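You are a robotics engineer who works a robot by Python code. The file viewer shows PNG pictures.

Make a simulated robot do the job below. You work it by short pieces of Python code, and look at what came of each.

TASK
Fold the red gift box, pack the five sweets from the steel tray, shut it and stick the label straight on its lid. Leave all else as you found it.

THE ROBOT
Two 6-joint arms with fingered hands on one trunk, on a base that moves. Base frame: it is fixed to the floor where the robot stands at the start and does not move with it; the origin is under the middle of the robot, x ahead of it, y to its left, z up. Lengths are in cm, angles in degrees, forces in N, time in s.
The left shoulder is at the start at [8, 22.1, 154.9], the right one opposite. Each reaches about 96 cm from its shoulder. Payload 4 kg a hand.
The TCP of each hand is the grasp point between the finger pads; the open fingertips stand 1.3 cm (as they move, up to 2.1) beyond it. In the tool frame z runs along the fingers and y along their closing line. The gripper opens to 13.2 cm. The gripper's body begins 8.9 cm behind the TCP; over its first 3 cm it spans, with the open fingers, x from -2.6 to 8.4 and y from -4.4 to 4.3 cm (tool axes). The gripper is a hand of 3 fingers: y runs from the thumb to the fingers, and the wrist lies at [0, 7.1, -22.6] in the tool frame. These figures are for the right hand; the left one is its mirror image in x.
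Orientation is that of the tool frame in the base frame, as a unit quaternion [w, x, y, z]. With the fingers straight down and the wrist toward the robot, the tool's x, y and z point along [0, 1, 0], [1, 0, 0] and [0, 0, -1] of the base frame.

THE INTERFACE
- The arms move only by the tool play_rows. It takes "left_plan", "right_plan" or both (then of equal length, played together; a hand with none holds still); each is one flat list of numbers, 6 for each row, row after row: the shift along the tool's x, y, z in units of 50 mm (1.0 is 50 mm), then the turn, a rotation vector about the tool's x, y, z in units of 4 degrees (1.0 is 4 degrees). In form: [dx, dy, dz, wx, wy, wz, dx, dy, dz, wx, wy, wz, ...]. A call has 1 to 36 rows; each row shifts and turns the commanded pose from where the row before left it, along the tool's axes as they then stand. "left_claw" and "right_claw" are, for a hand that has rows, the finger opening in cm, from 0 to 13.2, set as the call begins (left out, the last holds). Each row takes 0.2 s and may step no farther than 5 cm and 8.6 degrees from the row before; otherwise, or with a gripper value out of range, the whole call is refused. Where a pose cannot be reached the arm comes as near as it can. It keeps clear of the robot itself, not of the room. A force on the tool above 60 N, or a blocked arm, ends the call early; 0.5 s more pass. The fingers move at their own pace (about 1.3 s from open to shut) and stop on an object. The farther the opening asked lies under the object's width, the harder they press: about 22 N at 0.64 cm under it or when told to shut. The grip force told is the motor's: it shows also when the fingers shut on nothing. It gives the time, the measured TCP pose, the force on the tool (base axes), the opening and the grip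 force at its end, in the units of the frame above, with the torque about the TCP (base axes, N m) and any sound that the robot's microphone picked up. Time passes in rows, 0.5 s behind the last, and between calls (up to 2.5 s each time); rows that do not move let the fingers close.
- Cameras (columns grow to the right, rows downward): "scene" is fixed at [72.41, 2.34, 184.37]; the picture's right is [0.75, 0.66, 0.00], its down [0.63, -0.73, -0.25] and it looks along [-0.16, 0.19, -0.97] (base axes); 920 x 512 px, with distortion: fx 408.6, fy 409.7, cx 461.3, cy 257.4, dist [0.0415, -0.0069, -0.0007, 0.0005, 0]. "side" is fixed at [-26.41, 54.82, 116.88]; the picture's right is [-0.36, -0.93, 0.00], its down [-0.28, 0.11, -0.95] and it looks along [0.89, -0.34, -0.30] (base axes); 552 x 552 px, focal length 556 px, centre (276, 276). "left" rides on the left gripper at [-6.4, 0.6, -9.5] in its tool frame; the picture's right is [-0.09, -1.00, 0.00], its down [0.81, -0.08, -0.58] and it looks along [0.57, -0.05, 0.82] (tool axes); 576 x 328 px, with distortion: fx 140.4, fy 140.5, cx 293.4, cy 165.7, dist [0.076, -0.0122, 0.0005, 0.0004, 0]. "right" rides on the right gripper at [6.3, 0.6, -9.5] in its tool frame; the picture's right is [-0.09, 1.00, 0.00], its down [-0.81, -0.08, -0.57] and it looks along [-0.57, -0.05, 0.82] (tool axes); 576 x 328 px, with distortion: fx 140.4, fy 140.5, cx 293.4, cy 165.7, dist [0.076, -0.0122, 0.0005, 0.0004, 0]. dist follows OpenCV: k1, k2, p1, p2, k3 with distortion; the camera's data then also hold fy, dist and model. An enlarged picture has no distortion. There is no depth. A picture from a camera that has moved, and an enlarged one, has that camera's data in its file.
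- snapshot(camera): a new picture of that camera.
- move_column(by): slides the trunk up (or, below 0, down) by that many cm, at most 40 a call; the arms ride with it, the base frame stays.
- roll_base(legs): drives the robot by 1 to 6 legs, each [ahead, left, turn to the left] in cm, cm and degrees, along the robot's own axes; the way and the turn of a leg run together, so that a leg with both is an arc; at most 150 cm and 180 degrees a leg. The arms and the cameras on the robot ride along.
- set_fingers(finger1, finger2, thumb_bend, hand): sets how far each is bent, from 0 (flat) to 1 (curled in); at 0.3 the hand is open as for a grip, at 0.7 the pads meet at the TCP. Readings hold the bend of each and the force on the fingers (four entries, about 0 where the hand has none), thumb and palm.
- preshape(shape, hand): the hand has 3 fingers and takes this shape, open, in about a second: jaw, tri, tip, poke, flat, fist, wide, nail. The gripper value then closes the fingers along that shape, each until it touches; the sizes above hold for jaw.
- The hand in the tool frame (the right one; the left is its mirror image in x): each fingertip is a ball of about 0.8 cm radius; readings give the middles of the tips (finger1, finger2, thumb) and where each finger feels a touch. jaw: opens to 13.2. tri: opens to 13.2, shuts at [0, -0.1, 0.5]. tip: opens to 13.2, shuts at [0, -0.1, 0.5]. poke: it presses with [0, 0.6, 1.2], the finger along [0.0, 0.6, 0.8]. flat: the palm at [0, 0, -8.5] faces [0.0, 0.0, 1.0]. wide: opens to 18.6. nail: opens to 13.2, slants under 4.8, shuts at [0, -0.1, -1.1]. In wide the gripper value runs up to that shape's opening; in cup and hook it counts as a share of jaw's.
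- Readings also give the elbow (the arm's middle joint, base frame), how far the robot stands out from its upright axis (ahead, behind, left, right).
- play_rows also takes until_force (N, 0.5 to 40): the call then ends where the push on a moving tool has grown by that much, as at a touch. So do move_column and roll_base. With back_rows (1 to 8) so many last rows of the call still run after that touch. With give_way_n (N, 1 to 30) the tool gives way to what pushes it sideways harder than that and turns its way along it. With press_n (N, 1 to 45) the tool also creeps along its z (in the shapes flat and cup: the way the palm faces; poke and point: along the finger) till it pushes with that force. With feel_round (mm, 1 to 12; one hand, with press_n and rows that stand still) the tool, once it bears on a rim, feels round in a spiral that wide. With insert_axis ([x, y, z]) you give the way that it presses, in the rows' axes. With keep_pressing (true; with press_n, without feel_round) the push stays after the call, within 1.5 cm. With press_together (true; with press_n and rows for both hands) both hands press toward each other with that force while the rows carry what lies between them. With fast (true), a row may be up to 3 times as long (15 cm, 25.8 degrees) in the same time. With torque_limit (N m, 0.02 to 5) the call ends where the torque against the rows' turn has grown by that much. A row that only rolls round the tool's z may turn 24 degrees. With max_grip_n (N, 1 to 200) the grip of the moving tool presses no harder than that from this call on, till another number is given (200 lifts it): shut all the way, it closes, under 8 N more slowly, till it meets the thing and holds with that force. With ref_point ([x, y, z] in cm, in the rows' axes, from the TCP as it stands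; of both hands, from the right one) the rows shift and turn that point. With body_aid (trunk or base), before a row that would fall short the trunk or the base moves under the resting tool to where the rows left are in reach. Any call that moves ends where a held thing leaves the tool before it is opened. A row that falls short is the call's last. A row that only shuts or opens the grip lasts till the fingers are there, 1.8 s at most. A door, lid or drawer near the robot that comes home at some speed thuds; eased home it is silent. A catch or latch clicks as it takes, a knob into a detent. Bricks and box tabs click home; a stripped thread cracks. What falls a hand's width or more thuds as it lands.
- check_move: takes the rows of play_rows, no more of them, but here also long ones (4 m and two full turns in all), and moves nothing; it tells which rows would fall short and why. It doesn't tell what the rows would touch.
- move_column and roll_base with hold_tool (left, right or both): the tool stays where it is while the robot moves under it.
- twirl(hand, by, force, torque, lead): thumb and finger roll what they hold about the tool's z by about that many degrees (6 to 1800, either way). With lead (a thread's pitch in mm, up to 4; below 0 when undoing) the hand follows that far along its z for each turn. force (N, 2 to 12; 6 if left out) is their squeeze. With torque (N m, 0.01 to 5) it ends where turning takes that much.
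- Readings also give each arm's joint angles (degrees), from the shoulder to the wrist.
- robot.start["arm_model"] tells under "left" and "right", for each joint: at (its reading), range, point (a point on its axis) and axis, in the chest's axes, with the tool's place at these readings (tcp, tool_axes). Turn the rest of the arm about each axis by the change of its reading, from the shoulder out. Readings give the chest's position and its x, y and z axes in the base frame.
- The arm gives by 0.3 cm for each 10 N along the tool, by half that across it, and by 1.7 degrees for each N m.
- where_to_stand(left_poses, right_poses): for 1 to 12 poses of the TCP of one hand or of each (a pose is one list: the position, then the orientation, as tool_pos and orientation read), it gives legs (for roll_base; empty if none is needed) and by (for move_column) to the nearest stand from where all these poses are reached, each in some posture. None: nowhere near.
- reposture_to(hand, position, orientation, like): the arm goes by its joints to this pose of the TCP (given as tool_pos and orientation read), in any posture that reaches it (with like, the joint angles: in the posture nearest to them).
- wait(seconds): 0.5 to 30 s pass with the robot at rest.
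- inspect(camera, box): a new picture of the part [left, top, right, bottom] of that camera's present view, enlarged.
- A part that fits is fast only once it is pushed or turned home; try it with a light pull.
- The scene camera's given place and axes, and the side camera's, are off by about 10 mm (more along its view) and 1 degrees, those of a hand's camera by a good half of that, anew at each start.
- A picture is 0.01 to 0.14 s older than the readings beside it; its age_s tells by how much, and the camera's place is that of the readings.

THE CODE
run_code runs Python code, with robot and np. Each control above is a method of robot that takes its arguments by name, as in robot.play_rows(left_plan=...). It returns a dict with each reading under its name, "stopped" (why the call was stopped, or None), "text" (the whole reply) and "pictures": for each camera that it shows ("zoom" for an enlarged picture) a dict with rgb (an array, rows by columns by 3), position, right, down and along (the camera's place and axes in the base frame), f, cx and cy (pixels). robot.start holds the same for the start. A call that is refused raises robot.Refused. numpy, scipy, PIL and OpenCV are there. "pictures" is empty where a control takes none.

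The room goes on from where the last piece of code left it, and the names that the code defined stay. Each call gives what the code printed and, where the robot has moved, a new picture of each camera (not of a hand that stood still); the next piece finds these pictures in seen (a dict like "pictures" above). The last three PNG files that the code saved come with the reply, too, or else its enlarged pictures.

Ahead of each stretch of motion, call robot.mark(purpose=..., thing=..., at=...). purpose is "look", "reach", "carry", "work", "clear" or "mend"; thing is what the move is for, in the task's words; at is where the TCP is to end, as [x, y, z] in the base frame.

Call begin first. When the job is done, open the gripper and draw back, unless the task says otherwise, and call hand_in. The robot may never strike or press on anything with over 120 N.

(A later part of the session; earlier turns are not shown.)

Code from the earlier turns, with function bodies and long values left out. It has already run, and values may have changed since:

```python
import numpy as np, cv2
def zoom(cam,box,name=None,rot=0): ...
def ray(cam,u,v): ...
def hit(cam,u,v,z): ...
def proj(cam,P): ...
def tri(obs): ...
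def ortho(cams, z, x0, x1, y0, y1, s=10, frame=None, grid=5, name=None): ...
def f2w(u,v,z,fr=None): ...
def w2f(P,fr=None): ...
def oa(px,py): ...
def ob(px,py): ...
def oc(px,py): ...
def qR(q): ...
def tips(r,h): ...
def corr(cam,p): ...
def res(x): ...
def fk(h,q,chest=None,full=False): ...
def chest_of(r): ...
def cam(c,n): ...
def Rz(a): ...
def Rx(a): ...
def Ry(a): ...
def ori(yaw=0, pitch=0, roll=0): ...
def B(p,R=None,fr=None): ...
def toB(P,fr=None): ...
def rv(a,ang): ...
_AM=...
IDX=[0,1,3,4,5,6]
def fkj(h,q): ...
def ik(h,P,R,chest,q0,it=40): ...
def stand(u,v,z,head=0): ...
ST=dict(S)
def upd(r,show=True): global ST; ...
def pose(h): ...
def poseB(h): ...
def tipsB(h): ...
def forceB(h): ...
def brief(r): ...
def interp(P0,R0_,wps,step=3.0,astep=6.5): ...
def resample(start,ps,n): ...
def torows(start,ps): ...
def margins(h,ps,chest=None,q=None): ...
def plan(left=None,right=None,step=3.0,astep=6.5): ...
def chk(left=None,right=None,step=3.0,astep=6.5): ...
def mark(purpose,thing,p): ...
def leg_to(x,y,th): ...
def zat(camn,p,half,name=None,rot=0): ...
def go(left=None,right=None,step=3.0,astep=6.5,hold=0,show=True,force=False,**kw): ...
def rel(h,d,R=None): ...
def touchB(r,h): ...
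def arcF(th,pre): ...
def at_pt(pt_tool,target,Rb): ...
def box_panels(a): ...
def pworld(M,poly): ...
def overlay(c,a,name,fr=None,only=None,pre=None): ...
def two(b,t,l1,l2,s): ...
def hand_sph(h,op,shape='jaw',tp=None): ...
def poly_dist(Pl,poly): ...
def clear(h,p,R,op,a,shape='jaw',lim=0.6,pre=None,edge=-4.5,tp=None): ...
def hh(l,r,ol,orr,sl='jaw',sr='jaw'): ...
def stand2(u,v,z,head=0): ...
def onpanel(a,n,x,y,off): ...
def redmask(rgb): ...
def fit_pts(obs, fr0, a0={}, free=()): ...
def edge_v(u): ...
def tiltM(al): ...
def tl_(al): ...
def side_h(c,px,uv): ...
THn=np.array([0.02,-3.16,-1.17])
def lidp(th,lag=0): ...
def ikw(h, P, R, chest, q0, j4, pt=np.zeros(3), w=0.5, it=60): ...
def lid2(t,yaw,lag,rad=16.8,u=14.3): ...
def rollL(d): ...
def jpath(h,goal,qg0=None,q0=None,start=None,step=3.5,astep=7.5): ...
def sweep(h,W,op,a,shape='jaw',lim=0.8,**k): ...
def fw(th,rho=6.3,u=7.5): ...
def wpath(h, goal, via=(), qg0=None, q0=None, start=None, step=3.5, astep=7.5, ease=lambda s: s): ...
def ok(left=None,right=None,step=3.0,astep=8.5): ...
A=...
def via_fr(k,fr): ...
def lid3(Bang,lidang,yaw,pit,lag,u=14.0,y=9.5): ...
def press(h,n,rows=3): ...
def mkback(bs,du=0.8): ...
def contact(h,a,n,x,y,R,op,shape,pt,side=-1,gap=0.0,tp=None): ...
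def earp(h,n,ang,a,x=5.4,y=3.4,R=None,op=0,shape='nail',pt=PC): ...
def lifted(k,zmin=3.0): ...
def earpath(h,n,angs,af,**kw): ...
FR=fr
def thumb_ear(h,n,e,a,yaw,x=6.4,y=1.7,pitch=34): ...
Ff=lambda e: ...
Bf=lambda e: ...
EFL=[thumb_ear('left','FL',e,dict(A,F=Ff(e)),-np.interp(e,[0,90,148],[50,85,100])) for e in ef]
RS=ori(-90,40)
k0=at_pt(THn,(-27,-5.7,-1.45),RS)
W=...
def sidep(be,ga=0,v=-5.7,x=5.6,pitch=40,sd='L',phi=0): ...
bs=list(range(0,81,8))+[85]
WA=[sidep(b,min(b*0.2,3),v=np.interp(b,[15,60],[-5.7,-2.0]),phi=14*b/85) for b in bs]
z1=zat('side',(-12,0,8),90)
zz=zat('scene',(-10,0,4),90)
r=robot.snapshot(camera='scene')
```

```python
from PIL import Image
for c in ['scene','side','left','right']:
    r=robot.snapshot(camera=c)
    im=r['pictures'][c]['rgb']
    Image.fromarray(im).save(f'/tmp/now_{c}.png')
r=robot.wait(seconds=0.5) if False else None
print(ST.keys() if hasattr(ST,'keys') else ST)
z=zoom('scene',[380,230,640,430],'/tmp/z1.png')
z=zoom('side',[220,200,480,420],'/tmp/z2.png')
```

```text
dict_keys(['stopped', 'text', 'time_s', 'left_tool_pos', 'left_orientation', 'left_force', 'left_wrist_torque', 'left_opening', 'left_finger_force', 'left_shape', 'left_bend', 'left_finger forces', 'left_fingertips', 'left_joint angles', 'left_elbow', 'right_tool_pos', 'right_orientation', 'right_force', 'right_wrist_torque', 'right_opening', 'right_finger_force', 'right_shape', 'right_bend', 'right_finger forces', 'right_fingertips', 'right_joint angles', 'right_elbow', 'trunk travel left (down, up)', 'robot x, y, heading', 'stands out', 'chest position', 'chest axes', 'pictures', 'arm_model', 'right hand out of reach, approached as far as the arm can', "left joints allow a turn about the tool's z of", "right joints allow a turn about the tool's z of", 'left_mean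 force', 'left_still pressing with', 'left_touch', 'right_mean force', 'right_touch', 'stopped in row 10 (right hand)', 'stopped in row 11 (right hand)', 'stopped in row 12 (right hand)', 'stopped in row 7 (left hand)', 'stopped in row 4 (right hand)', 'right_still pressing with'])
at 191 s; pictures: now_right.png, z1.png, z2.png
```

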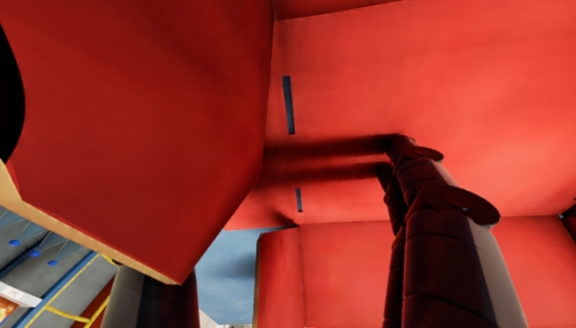

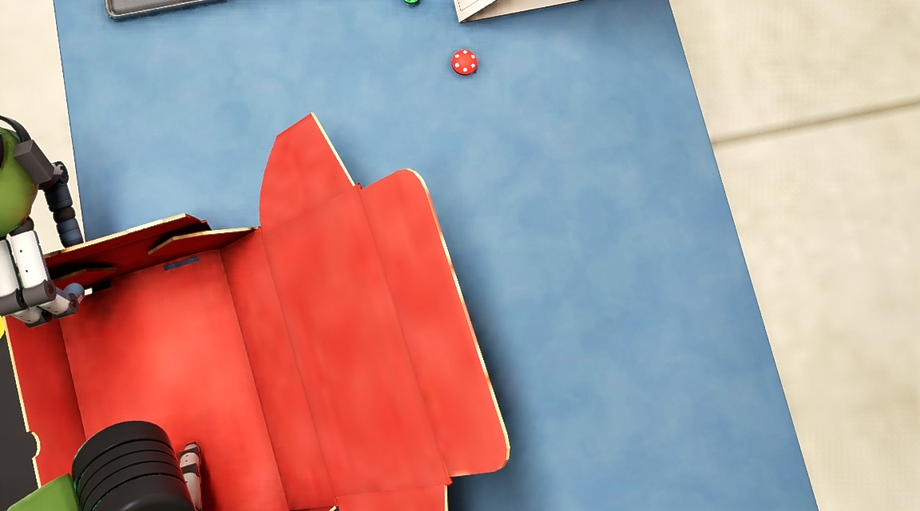

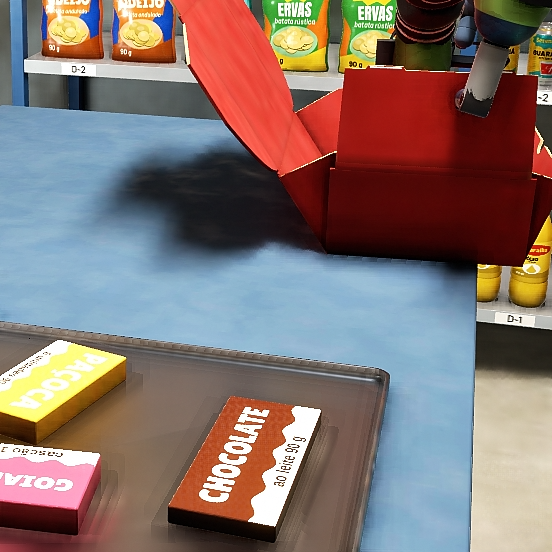

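View /tmp/now_scene.png

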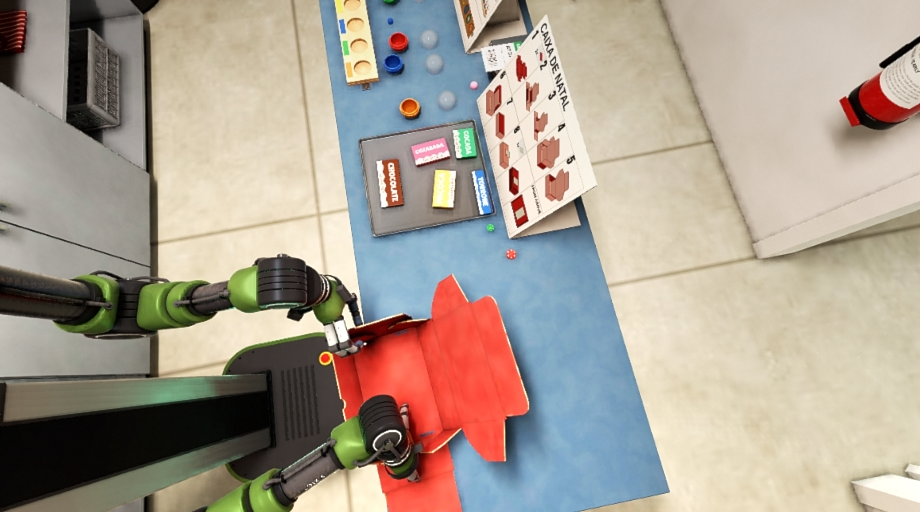

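View /tmp/now_side.png

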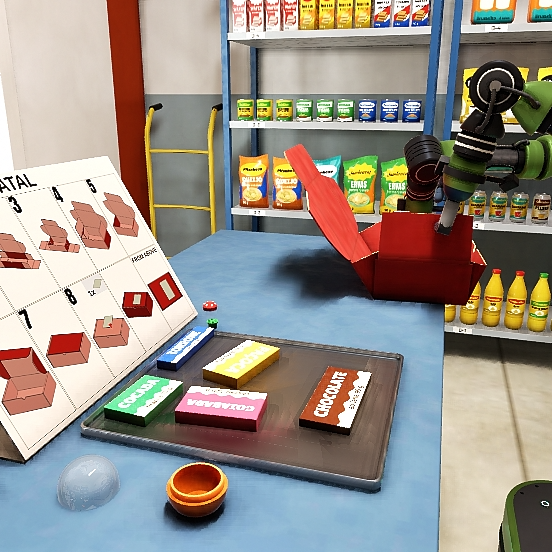

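View /tmp/now_left.png

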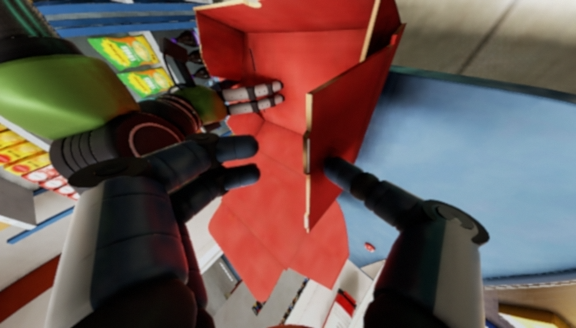

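```python
import inspect as _i
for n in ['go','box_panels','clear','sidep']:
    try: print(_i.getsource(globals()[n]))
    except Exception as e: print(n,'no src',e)
for k,v in ST.items():
    if k not in('text','pictures','arm_model'): print(k,':',v)
print(poseB('left')); print(poseB('right'))
print(tipsB('left')); print(tipsB('right'))
P=box_panels(A); print(type(P)); 
for k in P: print(k, P[k])
```

```text
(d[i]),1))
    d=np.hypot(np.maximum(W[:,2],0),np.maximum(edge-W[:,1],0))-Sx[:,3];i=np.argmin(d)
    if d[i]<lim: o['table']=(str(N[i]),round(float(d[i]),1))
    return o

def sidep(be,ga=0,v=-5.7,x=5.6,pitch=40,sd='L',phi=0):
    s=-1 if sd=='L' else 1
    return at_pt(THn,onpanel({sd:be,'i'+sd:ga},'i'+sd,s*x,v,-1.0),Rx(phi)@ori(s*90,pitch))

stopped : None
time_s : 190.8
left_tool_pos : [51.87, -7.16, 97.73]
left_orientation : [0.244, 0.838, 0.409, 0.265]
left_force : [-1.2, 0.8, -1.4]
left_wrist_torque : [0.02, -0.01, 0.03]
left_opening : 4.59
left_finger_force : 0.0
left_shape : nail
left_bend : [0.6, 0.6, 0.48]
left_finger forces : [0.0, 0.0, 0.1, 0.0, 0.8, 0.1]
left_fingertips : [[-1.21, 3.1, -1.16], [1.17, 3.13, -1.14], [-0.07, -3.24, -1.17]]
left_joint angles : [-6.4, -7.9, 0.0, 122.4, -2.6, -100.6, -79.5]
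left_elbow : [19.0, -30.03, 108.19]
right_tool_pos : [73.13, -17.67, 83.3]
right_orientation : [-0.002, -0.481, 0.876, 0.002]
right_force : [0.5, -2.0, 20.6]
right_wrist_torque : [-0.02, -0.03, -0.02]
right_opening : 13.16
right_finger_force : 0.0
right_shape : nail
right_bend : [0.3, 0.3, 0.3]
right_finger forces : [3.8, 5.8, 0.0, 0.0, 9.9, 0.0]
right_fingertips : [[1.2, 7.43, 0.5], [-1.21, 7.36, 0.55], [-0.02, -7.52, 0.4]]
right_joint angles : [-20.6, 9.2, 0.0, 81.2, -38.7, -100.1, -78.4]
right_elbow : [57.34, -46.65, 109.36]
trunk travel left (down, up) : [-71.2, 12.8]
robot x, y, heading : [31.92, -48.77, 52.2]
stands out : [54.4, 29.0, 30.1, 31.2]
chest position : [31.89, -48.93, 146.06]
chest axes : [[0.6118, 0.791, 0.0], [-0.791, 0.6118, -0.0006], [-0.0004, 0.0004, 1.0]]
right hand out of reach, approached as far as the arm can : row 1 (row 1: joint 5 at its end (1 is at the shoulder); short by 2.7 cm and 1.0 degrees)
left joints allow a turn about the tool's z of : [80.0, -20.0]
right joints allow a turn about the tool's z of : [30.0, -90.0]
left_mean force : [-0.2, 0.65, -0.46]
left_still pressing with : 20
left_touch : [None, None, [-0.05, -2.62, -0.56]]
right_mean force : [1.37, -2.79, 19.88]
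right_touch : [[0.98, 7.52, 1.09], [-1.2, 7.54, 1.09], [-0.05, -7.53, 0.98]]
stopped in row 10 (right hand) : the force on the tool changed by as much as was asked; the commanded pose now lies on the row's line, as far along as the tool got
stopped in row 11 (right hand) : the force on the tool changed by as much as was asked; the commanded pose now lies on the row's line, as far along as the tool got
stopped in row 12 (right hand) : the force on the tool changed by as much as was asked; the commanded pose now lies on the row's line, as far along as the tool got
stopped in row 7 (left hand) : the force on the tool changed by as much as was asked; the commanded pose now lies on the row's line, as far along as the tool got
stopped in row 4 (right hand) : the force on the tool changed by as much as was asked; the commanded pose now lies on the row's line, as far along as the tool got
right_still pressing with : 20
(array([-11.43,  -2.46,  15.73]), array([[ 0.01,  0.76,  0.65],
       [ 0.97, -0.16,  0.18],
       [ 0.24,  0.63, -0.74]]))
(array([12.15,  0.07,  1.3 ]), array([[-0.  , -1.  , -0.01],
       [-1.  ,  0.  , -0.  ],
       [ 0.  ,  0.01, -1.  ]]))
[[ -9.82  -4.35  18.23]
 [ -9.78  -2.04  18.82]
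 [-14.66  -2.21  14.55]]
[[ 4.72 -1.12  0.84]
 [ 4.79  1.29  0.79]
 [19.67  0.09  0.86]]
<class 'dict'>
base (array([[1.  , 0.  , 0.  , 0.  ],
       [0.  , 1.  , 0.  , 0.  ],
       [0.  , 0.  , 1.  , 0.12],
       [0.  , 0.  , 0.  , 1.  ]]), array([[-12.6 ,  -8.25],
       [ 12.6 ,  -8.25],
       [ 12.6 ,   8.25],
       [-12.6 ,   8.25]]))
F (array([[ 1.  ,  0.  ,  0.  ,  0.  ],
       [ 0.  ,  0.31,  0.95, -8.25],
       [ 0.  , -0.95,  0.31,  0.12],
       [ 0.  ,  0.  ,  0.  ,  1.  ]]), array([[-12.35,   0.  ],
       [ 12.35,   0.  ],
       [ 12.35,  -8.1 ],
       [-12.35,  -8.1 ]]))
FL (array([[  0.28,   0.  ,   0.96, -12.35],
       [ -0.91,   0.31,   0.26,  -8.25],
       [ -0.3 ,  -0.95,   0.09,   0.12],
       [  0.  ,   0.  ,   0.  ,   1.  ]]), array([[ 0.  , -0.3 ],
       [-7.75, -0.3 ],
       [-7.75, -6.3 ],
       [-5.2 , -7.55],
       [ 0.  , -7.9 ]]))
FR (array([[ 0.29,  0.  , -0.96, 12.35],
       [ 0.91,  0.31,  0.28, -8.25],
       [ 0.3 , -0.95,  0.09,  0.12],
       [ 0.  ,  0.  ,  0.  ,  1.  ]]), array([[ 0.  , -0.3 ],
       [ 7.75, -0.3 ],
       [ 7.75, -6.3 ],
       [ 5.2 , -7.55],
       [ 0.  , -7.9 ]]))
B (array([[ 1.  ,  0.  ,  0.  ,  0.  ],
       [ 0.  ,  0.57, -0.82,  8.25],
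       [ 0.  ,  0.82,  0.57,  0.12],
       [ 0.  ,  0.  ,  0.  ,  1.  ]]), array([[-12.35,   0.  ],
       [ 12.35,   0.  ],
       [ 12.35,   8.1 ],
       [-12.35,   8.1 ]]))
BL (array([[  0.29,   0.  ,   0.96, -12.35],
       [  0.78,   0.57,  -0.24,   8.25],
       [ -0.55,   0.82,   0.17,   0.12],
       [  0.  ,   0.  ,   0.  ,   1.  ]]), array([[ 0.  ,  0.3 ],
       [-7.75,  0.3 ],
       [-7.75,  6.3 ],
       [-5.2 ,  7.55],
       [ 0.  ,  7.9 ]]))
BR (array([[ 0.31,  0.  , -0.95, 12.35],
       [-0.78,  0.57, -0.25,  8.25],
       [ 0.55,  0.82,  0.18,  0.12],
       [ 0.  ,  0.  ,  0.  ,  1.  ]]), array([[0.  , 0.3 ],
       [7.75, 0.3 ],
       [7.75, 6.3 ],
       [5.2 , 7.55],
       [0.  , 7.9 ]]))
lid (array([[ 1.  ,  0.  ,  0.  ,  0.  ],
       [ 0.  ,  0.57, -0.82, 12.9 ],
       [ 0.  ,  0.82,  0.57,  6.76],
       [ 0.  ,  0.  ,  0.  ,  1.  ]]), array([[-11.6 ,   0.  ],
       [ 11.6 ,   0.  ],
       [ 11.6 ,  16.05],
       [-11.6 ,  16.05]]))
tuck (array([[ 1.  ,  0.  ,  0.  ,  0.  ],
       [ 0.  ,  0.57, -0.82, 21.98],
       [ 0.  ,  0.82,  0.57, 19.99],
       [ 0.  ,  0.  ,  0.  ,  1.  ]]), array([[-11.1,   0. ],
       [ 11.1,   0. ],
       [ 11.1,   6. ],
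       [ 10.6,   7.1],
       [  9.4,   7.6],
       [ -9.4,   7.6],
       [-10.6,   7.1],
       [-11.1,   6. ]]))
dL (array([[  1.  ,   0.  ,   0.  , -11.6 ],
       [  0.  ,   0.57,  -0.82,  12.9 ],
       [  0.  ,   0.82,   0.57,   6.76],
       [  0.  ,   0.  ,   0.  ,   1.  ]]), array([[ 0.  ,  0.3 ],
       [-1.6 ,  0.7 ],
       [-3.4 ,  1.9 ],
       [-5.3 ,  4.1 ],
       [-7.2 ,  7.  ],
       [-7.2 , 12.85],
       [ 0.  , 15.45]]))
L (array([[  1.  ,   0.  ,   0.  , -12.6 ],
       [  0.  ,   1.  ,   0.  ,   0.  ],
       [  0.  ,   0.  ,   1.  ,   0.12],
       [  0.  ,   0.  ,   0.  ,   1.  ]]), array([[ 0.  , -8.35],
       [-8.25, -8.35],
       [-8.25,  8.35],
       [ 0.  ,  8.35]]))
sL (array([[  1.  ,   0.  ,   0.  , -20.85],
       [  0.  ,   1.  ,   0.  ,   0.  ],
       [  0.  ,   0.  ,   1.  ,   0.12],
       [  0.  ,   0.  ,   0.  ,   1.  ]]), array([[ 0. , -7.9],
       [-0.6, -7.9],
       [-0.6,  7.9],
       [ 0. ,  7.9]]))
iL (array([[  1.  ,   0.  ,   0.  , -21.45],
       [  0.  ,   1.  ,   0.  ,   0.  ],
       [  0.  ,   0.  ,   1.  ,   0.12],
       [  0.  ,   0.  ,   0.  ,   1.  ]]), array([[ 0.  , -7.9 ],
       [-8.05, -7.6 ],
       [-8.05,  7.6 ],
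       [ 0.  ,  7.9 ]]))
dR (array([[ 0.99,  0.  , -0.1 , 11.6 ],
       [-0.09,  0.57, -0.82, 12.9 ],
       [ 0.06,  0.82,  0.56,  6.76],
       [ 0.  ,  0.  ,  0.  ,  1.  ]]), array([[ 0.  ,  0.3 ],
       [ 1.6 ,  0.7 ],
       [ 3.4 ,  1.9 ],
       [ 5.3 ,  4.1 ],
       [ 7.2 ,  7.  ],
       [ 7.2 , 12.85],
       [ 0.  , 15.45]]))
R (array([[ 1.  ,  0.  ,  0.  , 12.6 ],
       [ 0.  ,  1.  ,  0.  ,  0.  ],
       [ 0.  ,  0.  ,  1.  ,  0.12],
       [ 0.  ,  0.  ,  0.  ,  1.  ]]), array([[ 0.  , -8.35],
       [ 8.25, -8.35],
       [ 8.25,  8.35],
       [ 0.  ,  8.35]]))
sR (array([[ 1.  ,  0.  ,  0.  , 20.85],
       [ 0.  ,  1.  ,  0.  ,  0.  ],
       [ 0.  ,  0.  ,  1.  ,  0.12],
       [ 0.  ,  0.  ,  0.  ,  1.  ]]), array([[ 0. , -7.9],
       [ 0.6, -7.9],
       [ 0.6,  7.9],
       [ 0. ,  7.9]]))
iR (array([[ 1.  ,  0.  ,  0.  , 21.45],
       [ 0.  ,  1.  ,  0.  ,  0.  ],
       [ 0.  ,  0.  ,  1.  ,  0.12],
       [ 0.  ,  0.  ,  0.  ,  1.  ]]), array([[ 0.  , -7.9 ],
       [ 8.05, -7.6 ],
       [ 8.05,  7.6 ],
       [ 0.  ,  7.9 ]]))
at 191 s; pictures: none, as the robot has not moved
```

```python
np.set_printoptions(precision=2,suppress=True,linewidth=160)
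print(_AM['right'][5]); print(_AM['left'][5]); print(IDX)
ch=chest_of(ST); print(toB(ch[0]))
def tryik(h,p,R,dz=0,seeds=None):
    c=(ch[0]+np.array([0,0,dz]),ch[1]);out=[]
    q0=np.array(ST[h+'_joint angles'],float)
    for j4 in(-120,-60,0,60,120):
        for j5 in(-80,80):
            for j6 in(-120,0,120):
                q=q0.copy();q[4:]=[j4,j5,j6]
                q1,e,m=ik(h,*B(p,R),c,q,it=80)
                if e<0.1 and m>-15 and not any(np.abs(q1-o[0]).max()<3 for o in out): out.append((q1,m))
    return [(np.round(q).astype(int).tolist(),round(m)) for q,m in out]
for dz in(0,10):
    print('dz',dz)
    print(' R V2',tryik('right',(12,0.5,10),ori(180,0,-83),dz))
    print(' R V2 cam up',tryik('right',(12,0.5,10),ori(0,0,83),dz))
    for p,R in[((-13,-2,15),Rx(10)@ori(-90,15)),((-13,-2,15),ori(-90,0)),((-6,-1,11),ori(-90,20)),((-12.3,0,3),ori(-90,0)),((-12.3,0,3),Rx(14)@ori(-90,0))]:
        print(' L',p,tryik('left',p,R,dz))
```

```text
[[-107.  107.]
 [ -66.  124.]
 [   0.    0.]
 [   2.  147.]
 [-164.  164.]
 [-115.  115.]
 [-172.  172.]]
[[-107.  107.]
 [ -66.  124.]
 [   0.    0.]
 [   2.  147.]
 [-164.  164.]
 [-115.  115.]
 [-172.  172.]]
[0, 1, 3, 4, 5, 6]
[ -5.89 -48.43  64.06]
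dz 0
 R V2 [([21, 9, 0, 62, -90, 75, -23], 40), ([21, 9, 0, 62, 90, -75, 157], 15)]
 R V2 cam up []
 L (-13, -2, 15) [([-20, 0, 0, 116, -30, -115, -76], 0), ([-20, 0, 0, 116, 150, 115, 104], 0)]
 L (-13, -2, 15) [([-25, 9, 0, 104, -44, -127, -83], -12), ([-25, 9, 0, 104, 136, 127, 97], -12)]
 L (-6, -1, 11) [([-23, 8, 0, 100, -20, -116, -70], -1), ([-23, 8, 0, 100, 160, 116, 110], -1)]
 L (-12.3, 0, 3) [([-24, 10, 0, 82, -37, -110, -68], 5), ([-24, 10, 0, 82, 143, 110, 112], 5)]
 L (-12.3, 0, 3) [([-28, 3, 0, 90, -41, -104, -58], 11), ([-28, 3, 0, 90, 139, 104, 122], 11)]
dz 10
 R V2 []
 R V2 cam up []
 L (-13, -2, 15) [([-20, -3, 0, 102, -27, -100, -68], 15), ([-20, -3, 0, 102, 153, 100, 112], 11)]
 L (-13, -2, 15) [([-25, 7, 0, 90, -38, -114, -71], 1), ([-25, 7, 0, 90, 142, 114, 109], 1)]
 L (-6, -1, 11) [([-23, 7, 0, 84, -18, -101, -64], 14), ([-23, 7, 0, 84, 162, 101, 116], 2)]
 L (-12.3, 0, 3) [([-24, 14, 0, 60, -34, -95, -57], 20), ([-24, 14, 0, 60, 146, 95, 123], 18)]
 L (-12.3, 0, 3) [([-28, 6, 0, 69, -40, -90, -46], 25), ([-28, 6, 0, 69, 140, 90, 134], 24)]
at 191 s; pictures: none, as the robot has not moved
```

```python
def ikq(h,p,R,dz=0,q0=None,du=0,dv=0):
    c=(ch[0]+Rz(FR[1])@np.array([du,dv,dz]),ch[1])
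    q1,e,m=ik(h,*B(p,R),c,np.array(ST[h+'_joint angles'] if q0 is None else q0,float),it=100)
    return (np.round(q1).astype(int).tolist(),round(m),round(e,1))
for dz in(0,3,5,7):
    print('dz',dz)
    for s in(5,10):
        print(' R V2',s,ikq('right',(12,0.5,9.5),ori(180,0,-90+s),dz,[21,9,0,62,-90,75,-23]),ikq('right',(12,2.5,11),ori(180,0,-90+s),dz,[21,9,0,62,-90,75,-23]))
    for phi in(14,22,30):
        print('  L phi',phi,[ikq('left',p,Rx(phi)@ori(-90,pt),dz)[1] for p,pt in[((-13,-2,15),15),((-13,-2,15),5),((-6,-1,11),20),((-6,-1,8),5),((-12.3,0,4),0),((-12.3,0,9),0)]])
```

```text
dz 0
 R V2 5 ([21, 10, 0, 58, -88, 75, -25], 40, np.float64(0.0)) ([19, 12, 0, 58, -88, 74, -23], 41, np.float64(0.0))
 R V2 10 ([20, 8, 0, 64, -93, 74, -23], 41, np.float64(0.0)) ([19, 10, 0, 64, -93, 73, -21], 42, np.float64(0.0))
  L phi 14 [3, -2, 9, 4, 10, 4]
  L phi 22 [10, 4, 15, 8, 14, 8]
  L phi 30 [18, 9, 22, 12, 18, 13]
dz 3
 R V2 5 ([21, 14, 0, 47, -86, 76, -33], 39, np.float64(0.0)) ([19, 15, 0, 47, -86, 75, -30], 40, np.float64(0.0))
 R V2 10 ([20, 11, 0, 54, -91, 73, -30], 42, np.float64(0.0)) ([19, 13, 0, 55, -91, 72, -28], 43, np.float64(0.0))
  L phi 14 [8, 2, 13, 7, 14, 7]
  L phi 22 [15, 7, 20, 12, 18, 12]
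  L phi 30 [22, 13, 26, 16, 22, 16]
dz 5
 R V2 5 ([21, 18, 0, 36, -85, 76, -39], 34, np.float64(0.0)) ([19, 19, 0, 37, -85, 75, -37], 35, np.float64(0.0))
 R V2 10 ([20, 13, 0, 47, -89, 73, -35], 42, np.float64(0.0)) ([19, 15, 0, 47, -90, 72, -33], 43, np.float64(0.0))
  L phi 14 [11, 5, 16, 10, 16, 10]
  L phi 22 [18, 10, 23, 14, 20, 14]
  L phi 30 [25, 15, 29, 18, 24, 18]
dz 7
 R V2 5 ([21, 28, 0, 12, -82, 78, -53], 10, np.float64(0.0)) ([19, 26, 0, 20, -82, 76, -47], 18, np.float64(0.0))
 R V2 10 ([20, 17, 0, 37, -88, 74, -42], 35, np.float64(0.0)) ([19, 19, 0, 38, -88, 72, -39], 36, np.float64(0.0))
  L phi 14 [13, 7, 19, 13, 19, 13]
  L phi 22 [20, 12, 26, 17, 23, 17]
  L phi 30 [27, 17, 32, 20, 26, 20]
at 191 s; pictures: none, as the robot has not moved
```

```python
RP=Rx(22)@ori(-90,15)
PZ=np.array([0,0.05,-1.12])
pin=at_pt(PZ,onpanel({'L':85},'iL',-5.7,-1.8,0),RP)
a=dict(A,L=77,FL=80,BL=80)
print(pin[0],clear('left',*pin,4.6,a,'nail',lim=1.0), ok(left=[pin]))
mark('reach','left side wall of the box',pin[0])
r=go(left=[pin],step=1.2,astep=6)
print(tipsB('left'),touchB(r,'left'))
```

```text
[-13.63  -1.39  13.6 ] {'iL': ('ttip', 0.2)} (True, 'every row is in reach')
t 192.4 stopped: None
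  left tcp [-13.59  -1.33  13.86] F [-0.87  0.63 -0.1 ] open 4.61 grip 0.1 ff [0.1, 0.0, 0.0, 0.0, 0.6, 0.1] q [ -22   -8    0  120  -33 -103  -68]
  right tcp [12.16  0.07  1.32] F [ 1.92 -1.15 20.1 ] open 13.17 grip 0.0 ff [5.6, 4.7, 0.0, 0.0, 10.0, 0.0] q [ -21    9    0   81  -39 -100  -78]
    left_touch : [None, None, [0.0, -2.39, -1.07]]
    right_still pressing with : 20
    right_touch : [[1.15, 7.45, 1.08], [-1.19, 7.43, 1.08], [0.06, -7.52, 1.11]]
    left joints allow a turn about the tool's z of : [90.0, -20.0]
[[-10.88  -3.16  15.18]
 [-10.86  -0.94  16.06]
 [-17.02  -1.52  14.12]] [None, None, array([-16.18,  -1.5 ,  14.26])]
at 192 s; pictures: scene, left, side
```

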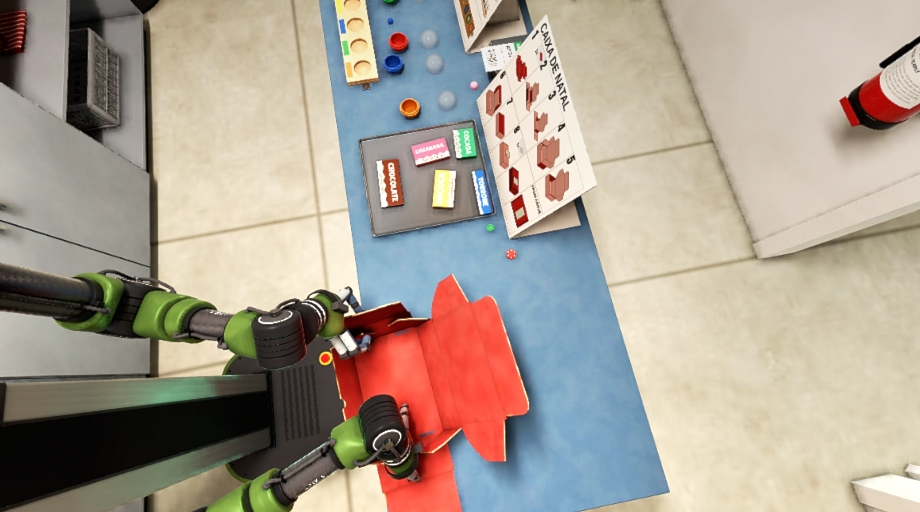

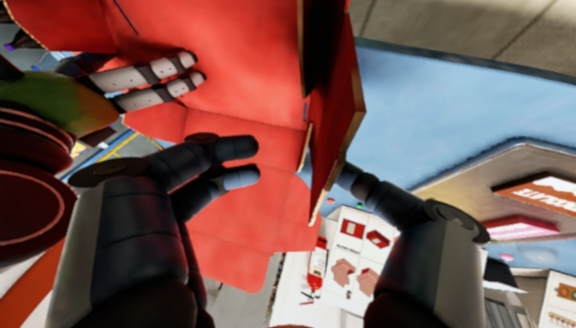

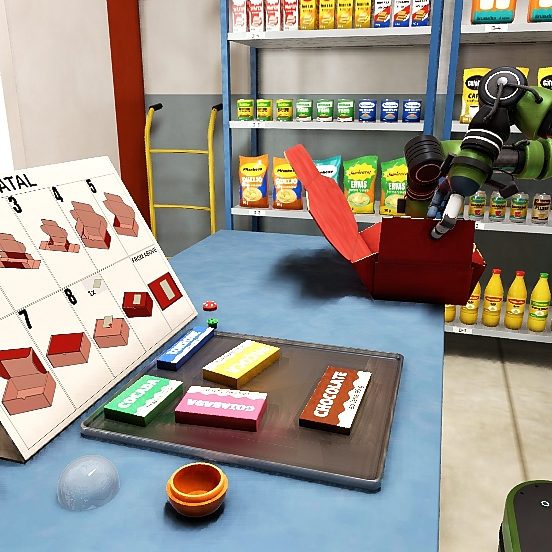

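```python
mark('work','left side wall of the box (hold it)',poseB('left')[0])
r=robot.play_rows(left_plan=[0.]*6*3,left_claw=0,max_grip_n=16);upd(r)
print(tipsB('left'),touchB(r,'left'))
def pressd(h,n,d=(0,0,-1),rows=3):
    ax=poseB(h)[1].T@np.array(d,float)
    r=robot.play_rows(**{h+'_plan':[0.]*6*rows},press_n=n,keep_pressing=True,insert_axis=[float(x) for x in ax/np.linalg.norm(ax)]);upd(r);return r
r=pressd('left',4,rows=4)
print(tipsB('left'),touchB(r,'left'))
```

```text
t 195.8 stopped: None
  left tcp [-13.59  -1.4   13.83] F [-0.39 -0.13  2.  ] open 0.44 grip 16.1 ff [5.3, 4.8, 0.0, 0.0, 10.9, 0.0] q [ -22   -8    0  120  -33 -103  -68]
  right tcp [12.16  0.08  1.32] F [ 1.41 -0.17 19.4 ] open 13.17 grip 0.1 ff [3.5, 7.1, 0.0, 0.0, 9.4, 0.0] q [ -21    9    0   81  -39 -100  -78]
    left_mean force : [-0.73, 0.02, 0.34]
    left_touch : [[-1.15, -0.85, -1.39], [1.1, -0.93, -1.52], [0.03, -1.22, -1.37]]
    right_mean force : [0.85, -2.27, 20.0]
    right_still pressing with : 20
    right_touch : [[1.22, 7.38, 1.11], [-1.02, 7.62, 1.07], [0.0, -7.5, 1.19]]
    left joints allow a turn about the tool's z of : [90.0, -20.0]
[[-14.2   -2.95  14.44]
 [-14.25  -0.76  15.38]
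 [-15.71  -1.74  14.77]] [array([-14.76,  -2.9 ,  14.45]), array([-14.88,  -0.85,  15.39]), array([-15.12,  -1.76,  14.78])]
t 197.1 stopped: None
  left tcp [-13.62  -1.4   13.8 ] F [-1.27  0.14  3.  ] open 0.45 grip 16.1 ff [5.6, 4.8, 0.1, 0.1, 11.5, 0.1] q [ -22   -8    0  120  -33 -103  -68]
  right tcp [12.15  0.07  1.31] F [ 2.02 -1.32 19.6 ] open 13.16 grip 0.1 ff [4.3, 5.9, 0.0, 0.1, 9.6, 0.0] q [ -21    9    0   81  -39 -100  -78]
    left_mean force : [-1.11, 0.39, 3.4]
    left_still pressing with : 4
    left_touch : [[-1.24, -0.77, -1.39], [1.09, -0.88, -1.49], [0.03, -1.17, -1.41]]
    right_mean force : [0.89, -1.84, 19.95]
    right_still pressing with : 20
    right_touch : [[1.23, 7.44, 1.11], [-1.08, 7.63, 1.08], [-0.08, -7.48, 1.02]]
    left joints allow a turn about the tool's z of : [90.0, -20.0]
[[-14.22  -2.94  14.41]
 [-14.28  -0.75  15.35]
 [-15.73  -1.73  14.75]] [array([-14.71,  -2.98,  14.4 ]), array([-14.85,  -0.85,  15.34]), array([-15.11,  -1.77,  14.8 ])]
at 197 s; pictures: scene, left, side
```

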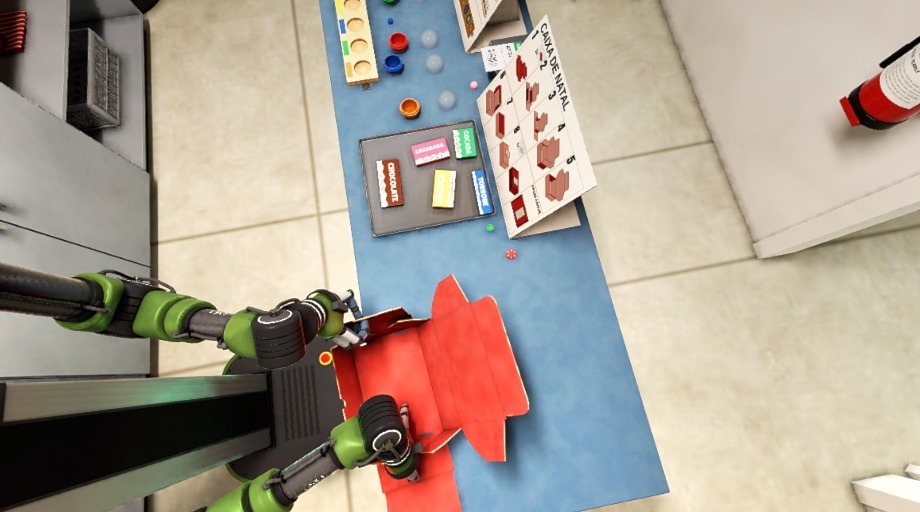

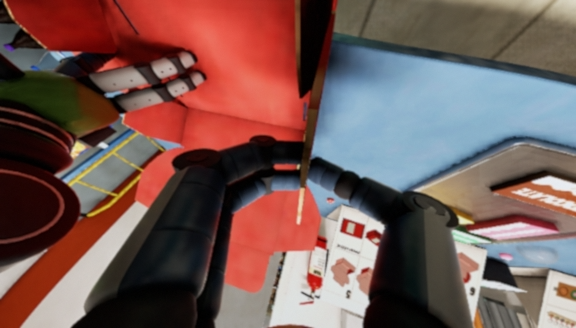

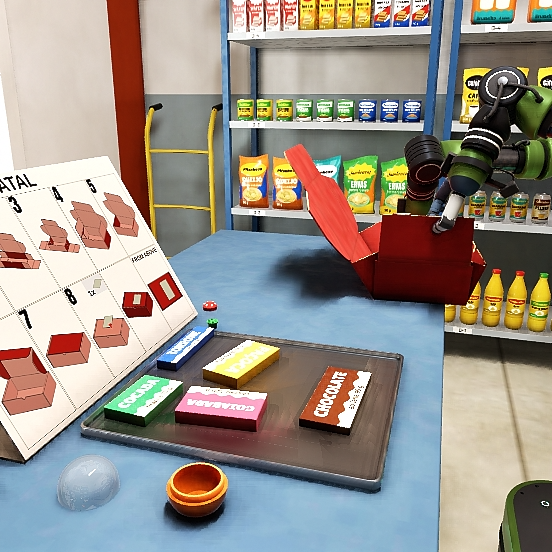

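```python
A.update(L=81,FL=82,BL=82)
RV=ori(180,0,-84)
p0,R0r=poseB('right')
up=(p0+np.array([0,0,10.5]),R0r)
pre=((14.5,1.0,13.0),RV)
for W in([up,pre],):
    ps=plan(right=W,astep=8.5)['right'];print(margins('right',ps))
    q=ST['right_joint angles']
    for P,R in ps:
        q,e,m=ik('right',P,R,ch,q);print(np.round(q).astype(int),round(e,2),end='; ')
    print();print(sweep('right',W,13.2,A,'jaw',lim=1.5))
    print(ok(right=W))
```

```text
{'margin': np.float64(-26.1), 'at': 17, 'n': 18, 'err': np.float64(0.01), 'dq': np.float64(13.4), 'q': array([  23,   10,    0,   65,   88,  -78, -198])}
[ -20   10    0   84  -39 -103  -81] 0.0; [ -20   10    0   88  -40 -106  -84] 0.0; [ -20   10    0   92  -41 -109  -87] 0.0; [ -20   11    0   96  -42 -113  -90] 0.0; [ -18    7    0  102  -37 -106  -92] 0.0; [-16   3   0 107 -32 -99 -94] 0.0; [-13   0   0 110 -26 -91 -98] 0.0; [  -9   -4    0  113  -18  -83 -102] 0.0; [  -4   -6    0  114  -10  -75 -108] 0.0; [   1   -8    0  113    0  -68 -116] 0.01; [   6   -9    0  111   12  -63 -126] 0.01; [  10   -8    0  108   25  -59 -138] 0.01; [  14   -7    0  104   38  -58 -150] 0.01; [  18   -5    0   99   51  -59 -161] 0.01; [  20   -3    0   92   63  -62 -172] 0.01; [  22    1    0   84   73  -67 -181] 0.0; [  23    5    0   76   81  -72 -190] 0.0; [  23   10    0   65   88  -78 -198] 0.0; 
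{'BR': ('ttip', 1.4, 13)}
(False, 'right hand would fall short: row 16, 17, 18 (row 16: joint 6 at its end (1 is at the shoulder); short by 0.3 cm and 8.0 degrees; another posture of the arm reaches the last pose; with body_aid the rob')
at 197 s; pictures: scene, side
```

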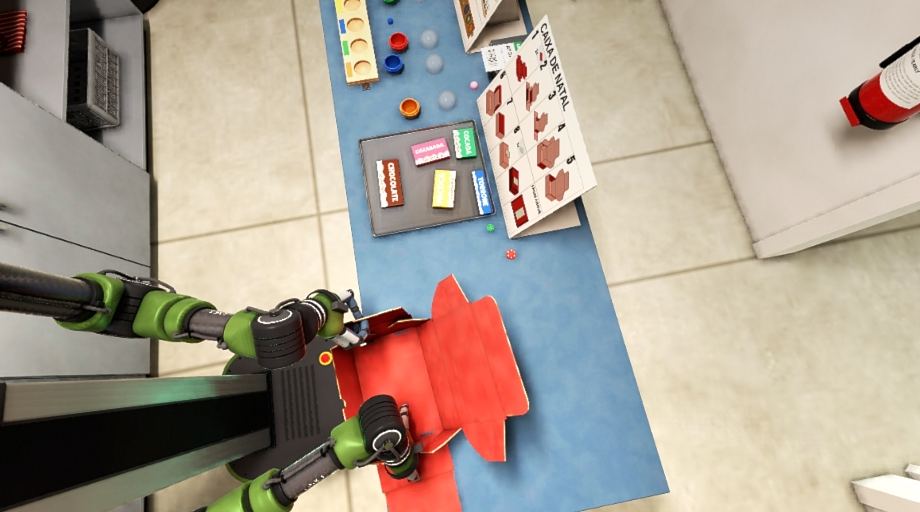

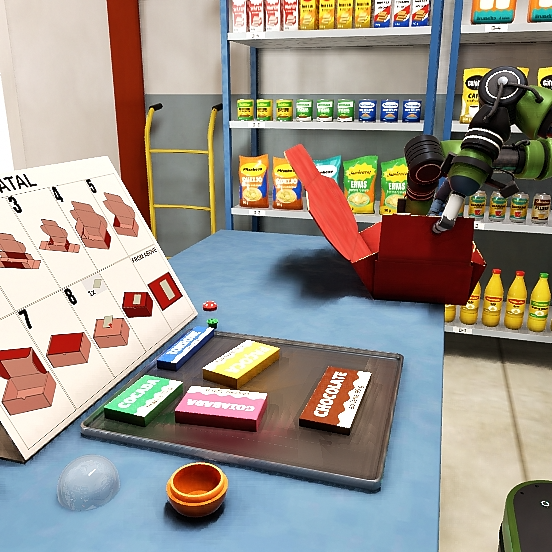

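```python
up=(p0+np.array([0.3,0,9.0]),Rx(6)@R0r)
qup,e,m=ik('right',*B(*up),ch,ST['right_joint angles']);print(qup,m)
print(sweep('right',[up],13.2,A,'jaw',lim=1.5))
for via in([(16,0,19),(20,3,21),(18,2,17)],[(17,0,18),(24,3,20),(19,2,16)]):
    W,qg=wpath('right',pre,via=via,qg0=[21,9,0,62,-90,75,-23],q0=qup,start=up,astep=8.0)
    W=[up]+W
    print(len(W),qg,sweep('right',W,13.2,A,'jaw',lim=2.5))
    q=ST['right_joint angles']
    for w in W:
        q,e,m=ik('right',*B(w[0],w[1]),ch,q);print(w[0],'z',w[1][:,2],'wr',w[0]+w[1]@np.array([0,7.1,-22.6]),np.round(q).astype(int),round(e,2))
    print(ok(right=W))
```

```text
[ -20.82    6.83    0.     98.37  -41.7  -107.09  -84.43] 7.914613835334578
{}
21 [ 23.32   9.54   0.    65.38 -91.6   77.68 -18.09] {'base': ('ftip', 2.0, 0), 'R': ('ttip', 2.1, 0), 'sR': ('ttip', 2.3, 0), 'table': ('ftip', 2.3, 0), 'FR': ('ftip', 1.9, 23)}
[12.45  0.07 10.31] z [-0.    0.1  -0.99] wr [ 5.45 -2.29 32.82] [ -21    7    0   98  -42 -107  -84] 0.0
[12.59 -0.12 11.09] z [-0.    0.21 -0.98] wr [ 5.58 -5.2  33.14] [ -22    3    0  104  -43 -102  -83] 0.0
[12.82 -0.32 12.09] z [-0.01  0.33 -0.94] wr [ 5.9  -8.49 33.23] [-23  -2   0 109 -45 -96 -81] 0.0
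[13.14 -0.51 13.28] z [-0.02  0.46 -0.89] wr [  6.52 -11.84  33.  ] [-23  -7   0 114 -47 -89 -78] 0.0
[13.51 -0.62 14.38] z [-0.03  0.56 -0.83] wr [  7.35 -14.54  32.53] [-24 -12   0 118 -49 -81 -75] 0.0
[14.   -0.66 15.61] z [-0.06  0.65 -0.76] wr [  8.57 -17.07  31.8 ] [-23 -16   0 120 -51 -72 -72] 0.0
[14.53 -0.6  16.7 ] z [-0.09  0.72 -0.68] wr [  9.95 -18.97  30.95] [-21 -20   0 122 -54 -62 -68] 0.0
[15.16 -0.43 17.81] z [-0.14  0.79 -0.6 ] wr [ 11.69 -20.51  29.88] [-18 -23   0 122 -57 -52 -65] 0.0
[15.87 -0.08 18.84] z [-0.19  0.84 -0.51] wr [ 13.78 -21.57  28.59] [-13 -26   0 122 -60 -39 -60] 0.0
[17.14  0.79 19.8 ] z [-0.25  0.87 -0.42] wr [ 16.51 -21.73  27.14] [ -6 -26   0 120 -64 -25 -55] 0.01
[19.    2.16 20.62] z [-0.3   0.89 -0.33] wr [ 19.78 -20.95  25.77] [  2 -24   0 116 -67 -12 -50] 0.01
[19.98  2.95 20.99] z [-0.37  0.89 -0.27] wr [ 22.65 -20.3   24.65] [  9 -22   0 113 -67   1 -50] 0.01
[19.63  2.85 20.23] z [-0.49  0.84 -0.24] wr [ 25.36 -19.96  23.1 ] [ 15 -20   0 109 -74  15 -41] 0.01
[18.9   2.45 18.67] z [-0.59  0.77 -0.23] wr [ 27.39 -19.48  21.5 ] [ 19 -18   0 105 -78  25 -37] 0.01
[18.09  2.03 17.14] z [-0.7   0.68 -0.22] wr [ 29.53 -18.51  20.01] [ 22 -15   0 100 -80  36 -33] 0.01
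[17.42  1.76 16.15] z [-0.79  0.58 -0.21] wr [ 31.48 -17.09  19.04] [ 24 -12   0  95 -83  45 -30] 0.0
[16.81  1.56 15.36] z [-0.86  0.48 -0.2 ] wr [ 33.09 -15.39  18.3 ] [ 25  -8   0  90 -85  53 -27] 0.0
[16.13  1.38 14.59] z [-0.92  0.35 -0.19] wr [ 34.6  -13.16  17.57] [ 26  -4   0  85 -87  61 -24] 0.0
[15.56  1.24 14.  ] z [-0.96  0.23 -0.17] wr [ 35.67 -10.94  16.94] [ 25   1   0  79 -89  67 -22] 0.0
[14.97  1.1  13.42] z [-0.98  0.1  -0.14] wr [36.53 -8.32 16.15] [ 24   5   0  72 -90  73 -20] 0.0
[14.5  1.  13. ] z [-0.99  0.   -0.1 ] wr [36.98 -6.1  15.36] [ 23  10   0  65 -92  78 -18] 0.0
(True, 'every row is in reach')
22 [ 23.32   9.54   0.    65.38 -91.6   77.68 -18.09] {'base': ('ftip', 2.0, 0), 'R': ('ttip', 2.1, 0), 'sR': ('ttip', 2.3, 0), 'table': ('ftip', 2.3, 0), 'FR': ('ftip', 1.9, 22)}
[12.45  0.07 10.31] z [-0.    0.1  -0.99] wr [ 5.45 -2.29 32.82] [ -21    7    0   98  -42 -107  -84] 0.0
[12.69 -0.07 11.15] z [-0.    0.21 -0.98] wr [ 5.67 -5.17 33.19] [ -22    3    0  104  -43 -102  -83] 0.0
[13.06 -0.21 12.24] z [-0.01  0.34 -0.94] wr [ 6.12 -8.41 33.35] [-22  -2   0 110 -45 -96 -81] 0.0
[13.48 -0.31 13.27] z [-0.01  0.44 -0.9 ] wr [  6.7  -11.09  33.24] [-23  -6   0 114 -46 -90 -78] 0.0
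[14.06 -0.37 14.46] z [-0.02  0.54 -0.84] wr [  7.62 -13.83  32.86] [-23 -11   0 117 -48 -82 -76] 0.0
[14.83 -0.36 15.74] z [-0.04  0.64 -0.76] wr [  8.93 -16.38  32.16] [-22 -15   0 120 -51 -73 -72] 0.0
[15.66 -0.27 16.82] z [-0.07  0.72 -0.69] wr [ 10.41 -18.28  31.28] [-20 -19   0 122 -53 -64 -69] 0.0
[16.67 -0.08 17.77] z [-0.1   0.79 -0.61] wr [ 12.27 -19.84  30.07] [-16 -22   0 122 -56 -53 -65] 0.0
[18.39  0.48 18.61] z [-0.14  0.85 -0.51] wr [ 15.02 -20.85  28.38] [-10 -25   0 121 -60 -39 -60] 0.01
[20.62  1.43 19.26] z [-0.17  0.89 -0.43] wr [ 17.99 -20.84  26.9 ] [ -2 -25   0 118 -63 -27 -56] 0.0
[22.96  2.5  19.79] z [-0.22  0.91 -0.35] wr [ 21.52 -20.49  25.34] [  7 -23   0 115 -67 -13 -51] 0.01
[23.98  2.99 19.99] z [-0.29  0.91 -0.29] wr [ 24.41 -20.34  24.12] [ 13 -22   0 112 -67  -1 -50] 0.01
[23.43  2.88 19.53] z [-0.4   0.88 -0.26] wr [ 26.68 -20.35  22.82] [ 18 -20   0 108 -74  12 -42] 0.01
[22.05  2.61 18.39] z [-0.52  0.82 -0.24] wr [ 28.37 -20.01  21.42] [ 21 -18   0 105 -77  22 -38] 0.01
[20.59  2.32 17.21] z [-0.62  0.75 -0.23] wr [ 29.8  -19.3   20.21] [ 23 -16   0 101 -79  32 -35] 0.0
[19.42  2.08 16.31] z [-0.71  0.67 -0.22] wr [ 31.09 -18.31  19.3 ] [ 25 -14   0  97 -81  39 -32] 0.0
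[18.44  1.88 15.6 ] z [-0.79  0.58 -0.21] wr [ 32.52 -16.94  18.57] [ 26 -10   0  93 -83  47 -29] 0.0
[17.47  1.67 14.92] z [-0.86  0.47 -0.2 ] wr [ 33.95 -15.09  17.92] [ 26  -7   0  88 -85  55 -26] 0.0
[16.69  1.5  14.4 ] z [-0.91  0.36 -0.19] wr [ 35.01 -13.23  17.39] [ 26  -3   0  84 -87  61 -24] 0.0
[15.9   1.32 13.88] z [-0.96  0.24 -0.17] wr [ 35.93 -10.98  16.82] [ 26   1   0  79 -89  67 -22] 0.0
[15.1   1.14 13.37] z [-0.98  0.11 -0.14] wr [36.64 -8.34 16.09] [ 24   5   0  72 -90  73 -20] 0.0
[14.5  1.  13. ] z [-0.99  0.   -0.1 ] wr [36.98 -6.1  15.36] [ 23  10   0  65 -92  78 -18] 0.0
(True, 'every row is in reach')
at 197 s; pictures: scene, side
```

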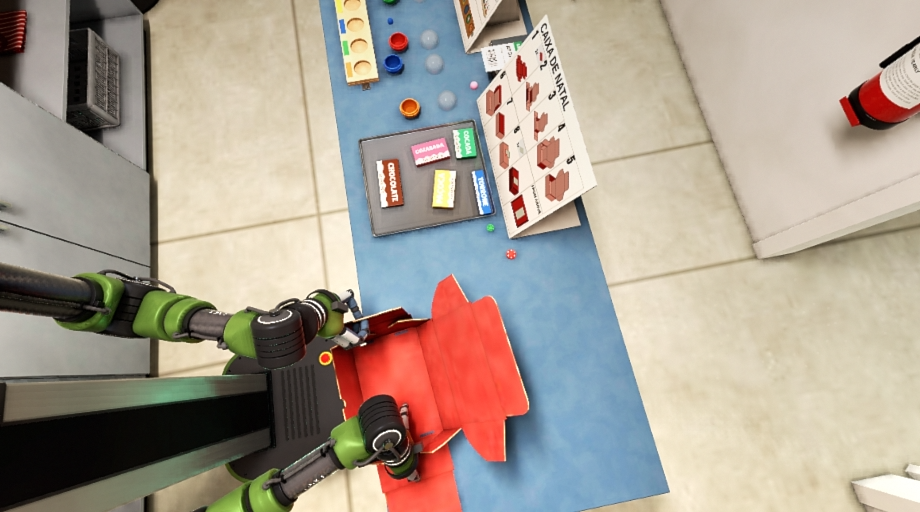

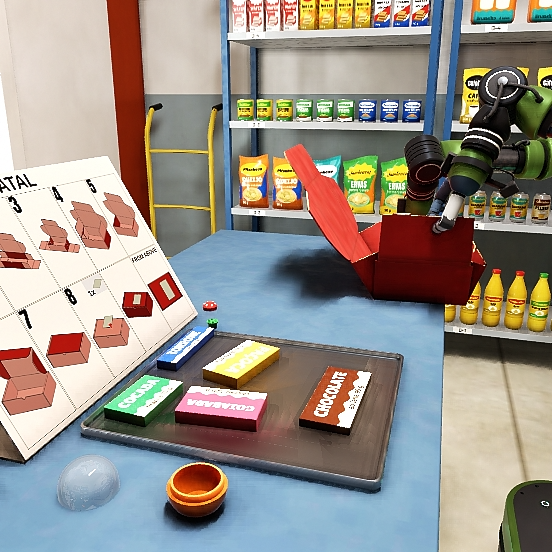

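```python
def minj5(h,W):
    q=ST[h+'_joint angles'];o=[];dq=0
    for P,R in plan(**{h:W},astep=8.5)[h]:
        q1,e,m=ik(h,P,R,ch,q);dq=max(dq,np.abs(q1-np.array(q)).max());q=q1;o.append(abs(q[5]))
    return round(min(o),1),round(dq,1),len(o)
best=None
for astep in(8.0,7.6,7.3,7.0,6.7):
    W,qg=wpath('right',pre,via=[(14.5,0,15.5),(17.5,1.5,17.5),(16.5,1.3,15.3)],qg0=[21,9,0,62,-90,75,-23],q0=qup,start=up,astep=astep)
    W=[up]+W
    m=minj5('right',W);print(astep,m,sweep('right',W[1:],13.2,A,'jaw',lim=2.0))
    if best is None or m[0]>best[0]: best=(m[0],W)
W=best[1]
assert best[0]>4
mark('reach','right ears of the box',pre[0])
r=go(right=W,astep=8.5)
Wr_in=W
```

```text
8.0 (np.float64(0.8), np.float64(13.9), 24) {'FR': ('ftip', 1.7, 18)}
7.6 (np.float64(6.9), np.float64(13.8), 25) {'FR': ('ftip', 1.7, 19)}
7.3 (np.float64(6.9), np.float64(13.9), 25) {'FR': ('ftip', 1.7, 19)}
7.0 (np.float64(0.8), np.float64(13.9), 26) {'FR': ('ftip', 1.7, 20)}
6.7 (np.float64(5.4), np.float64(12.3), 27) {'FR': ('ftip', 1.7, 21)}
t 203.0 stopped: None
  left tcp [-13.58  -1.24  13.74] F [-0.26  0.78  4.3 ] open 0.45 grip 15.8 ff [5.4, 5.3, 0.0, 0.0, 11.9, 0.0] q [ -22   -8    0  120  -34 -103  -68]
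  right tcp [14.59  0.75 12.28] F [-1.04  0.52  0.3 ] open 13.16 grip 0.1 ff [0.0, 0.1, 0.0, 0.1, 0.1, 0.0] q [ 24   8   0  66 -92  78 -19]
    left_still pressing with : 4
    left_touch : [[-1.14, -0.75, -1.37], [1.12, -0.94, -1.51], [0.02, -1.26, -1.36]]
    right joints allow a turn about the tool's z of : [110.0, -60.0]
at 203 s; pictures: scene, right, side
```

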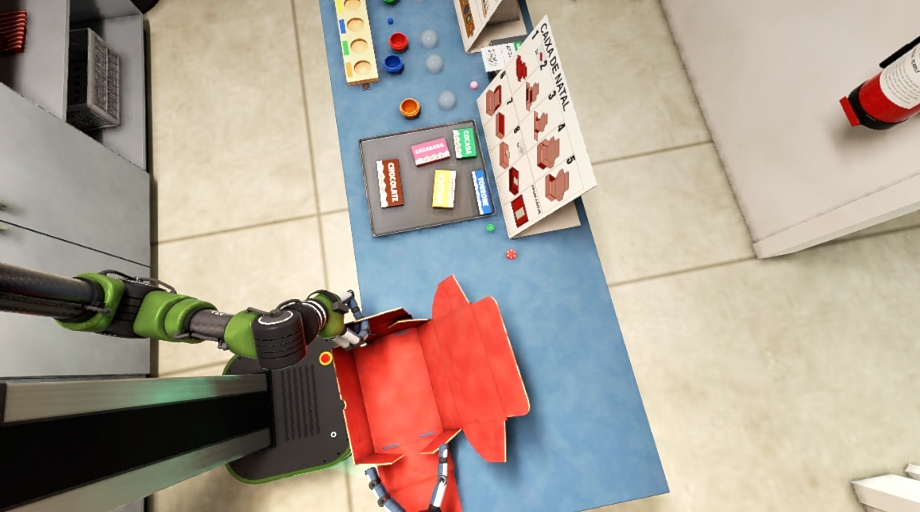

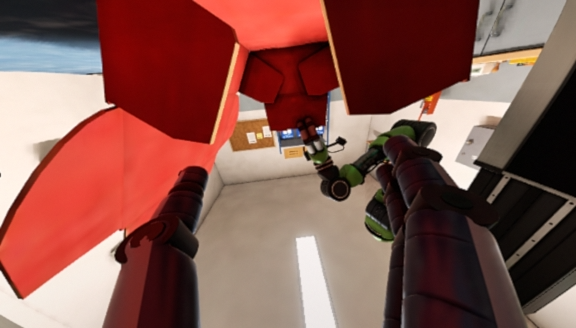

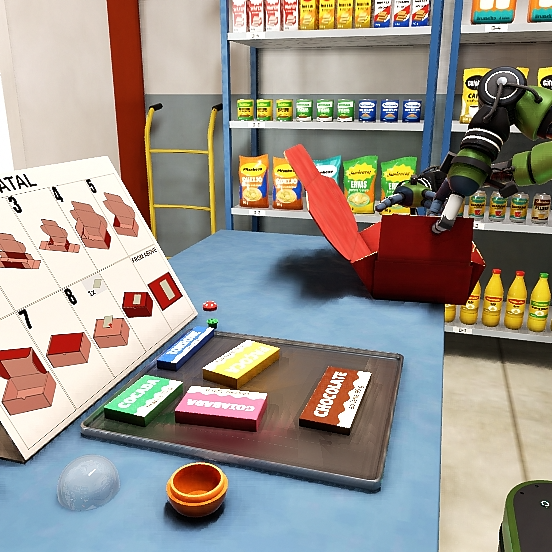

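```python
zs=zat('scene',(8,0,5),50,'/tmp/zs.png')
overlay(zs,A,'/tmp/zs_o.png',only=['base','F','B','FR','BR','FL','BL','R'])
cr=cam(robot.snapshot(camera='right')['pictures']['right'],'right')
zr=cam(zoom('right',[60,0,500,250]),'right')
overlay(zr,A,'/tmp/zr_o.png',only=['F','B','FR','BR','FL','BL','L'])
print(tipsB('right'))
```

```text
[[14.24 -6.68 11.03]
 [14.03 -6.68 13.44]
 [14.16  8.27 12.27]]
at 203 s; pictures: zs.png, zs_o.png, zr_o.png
```

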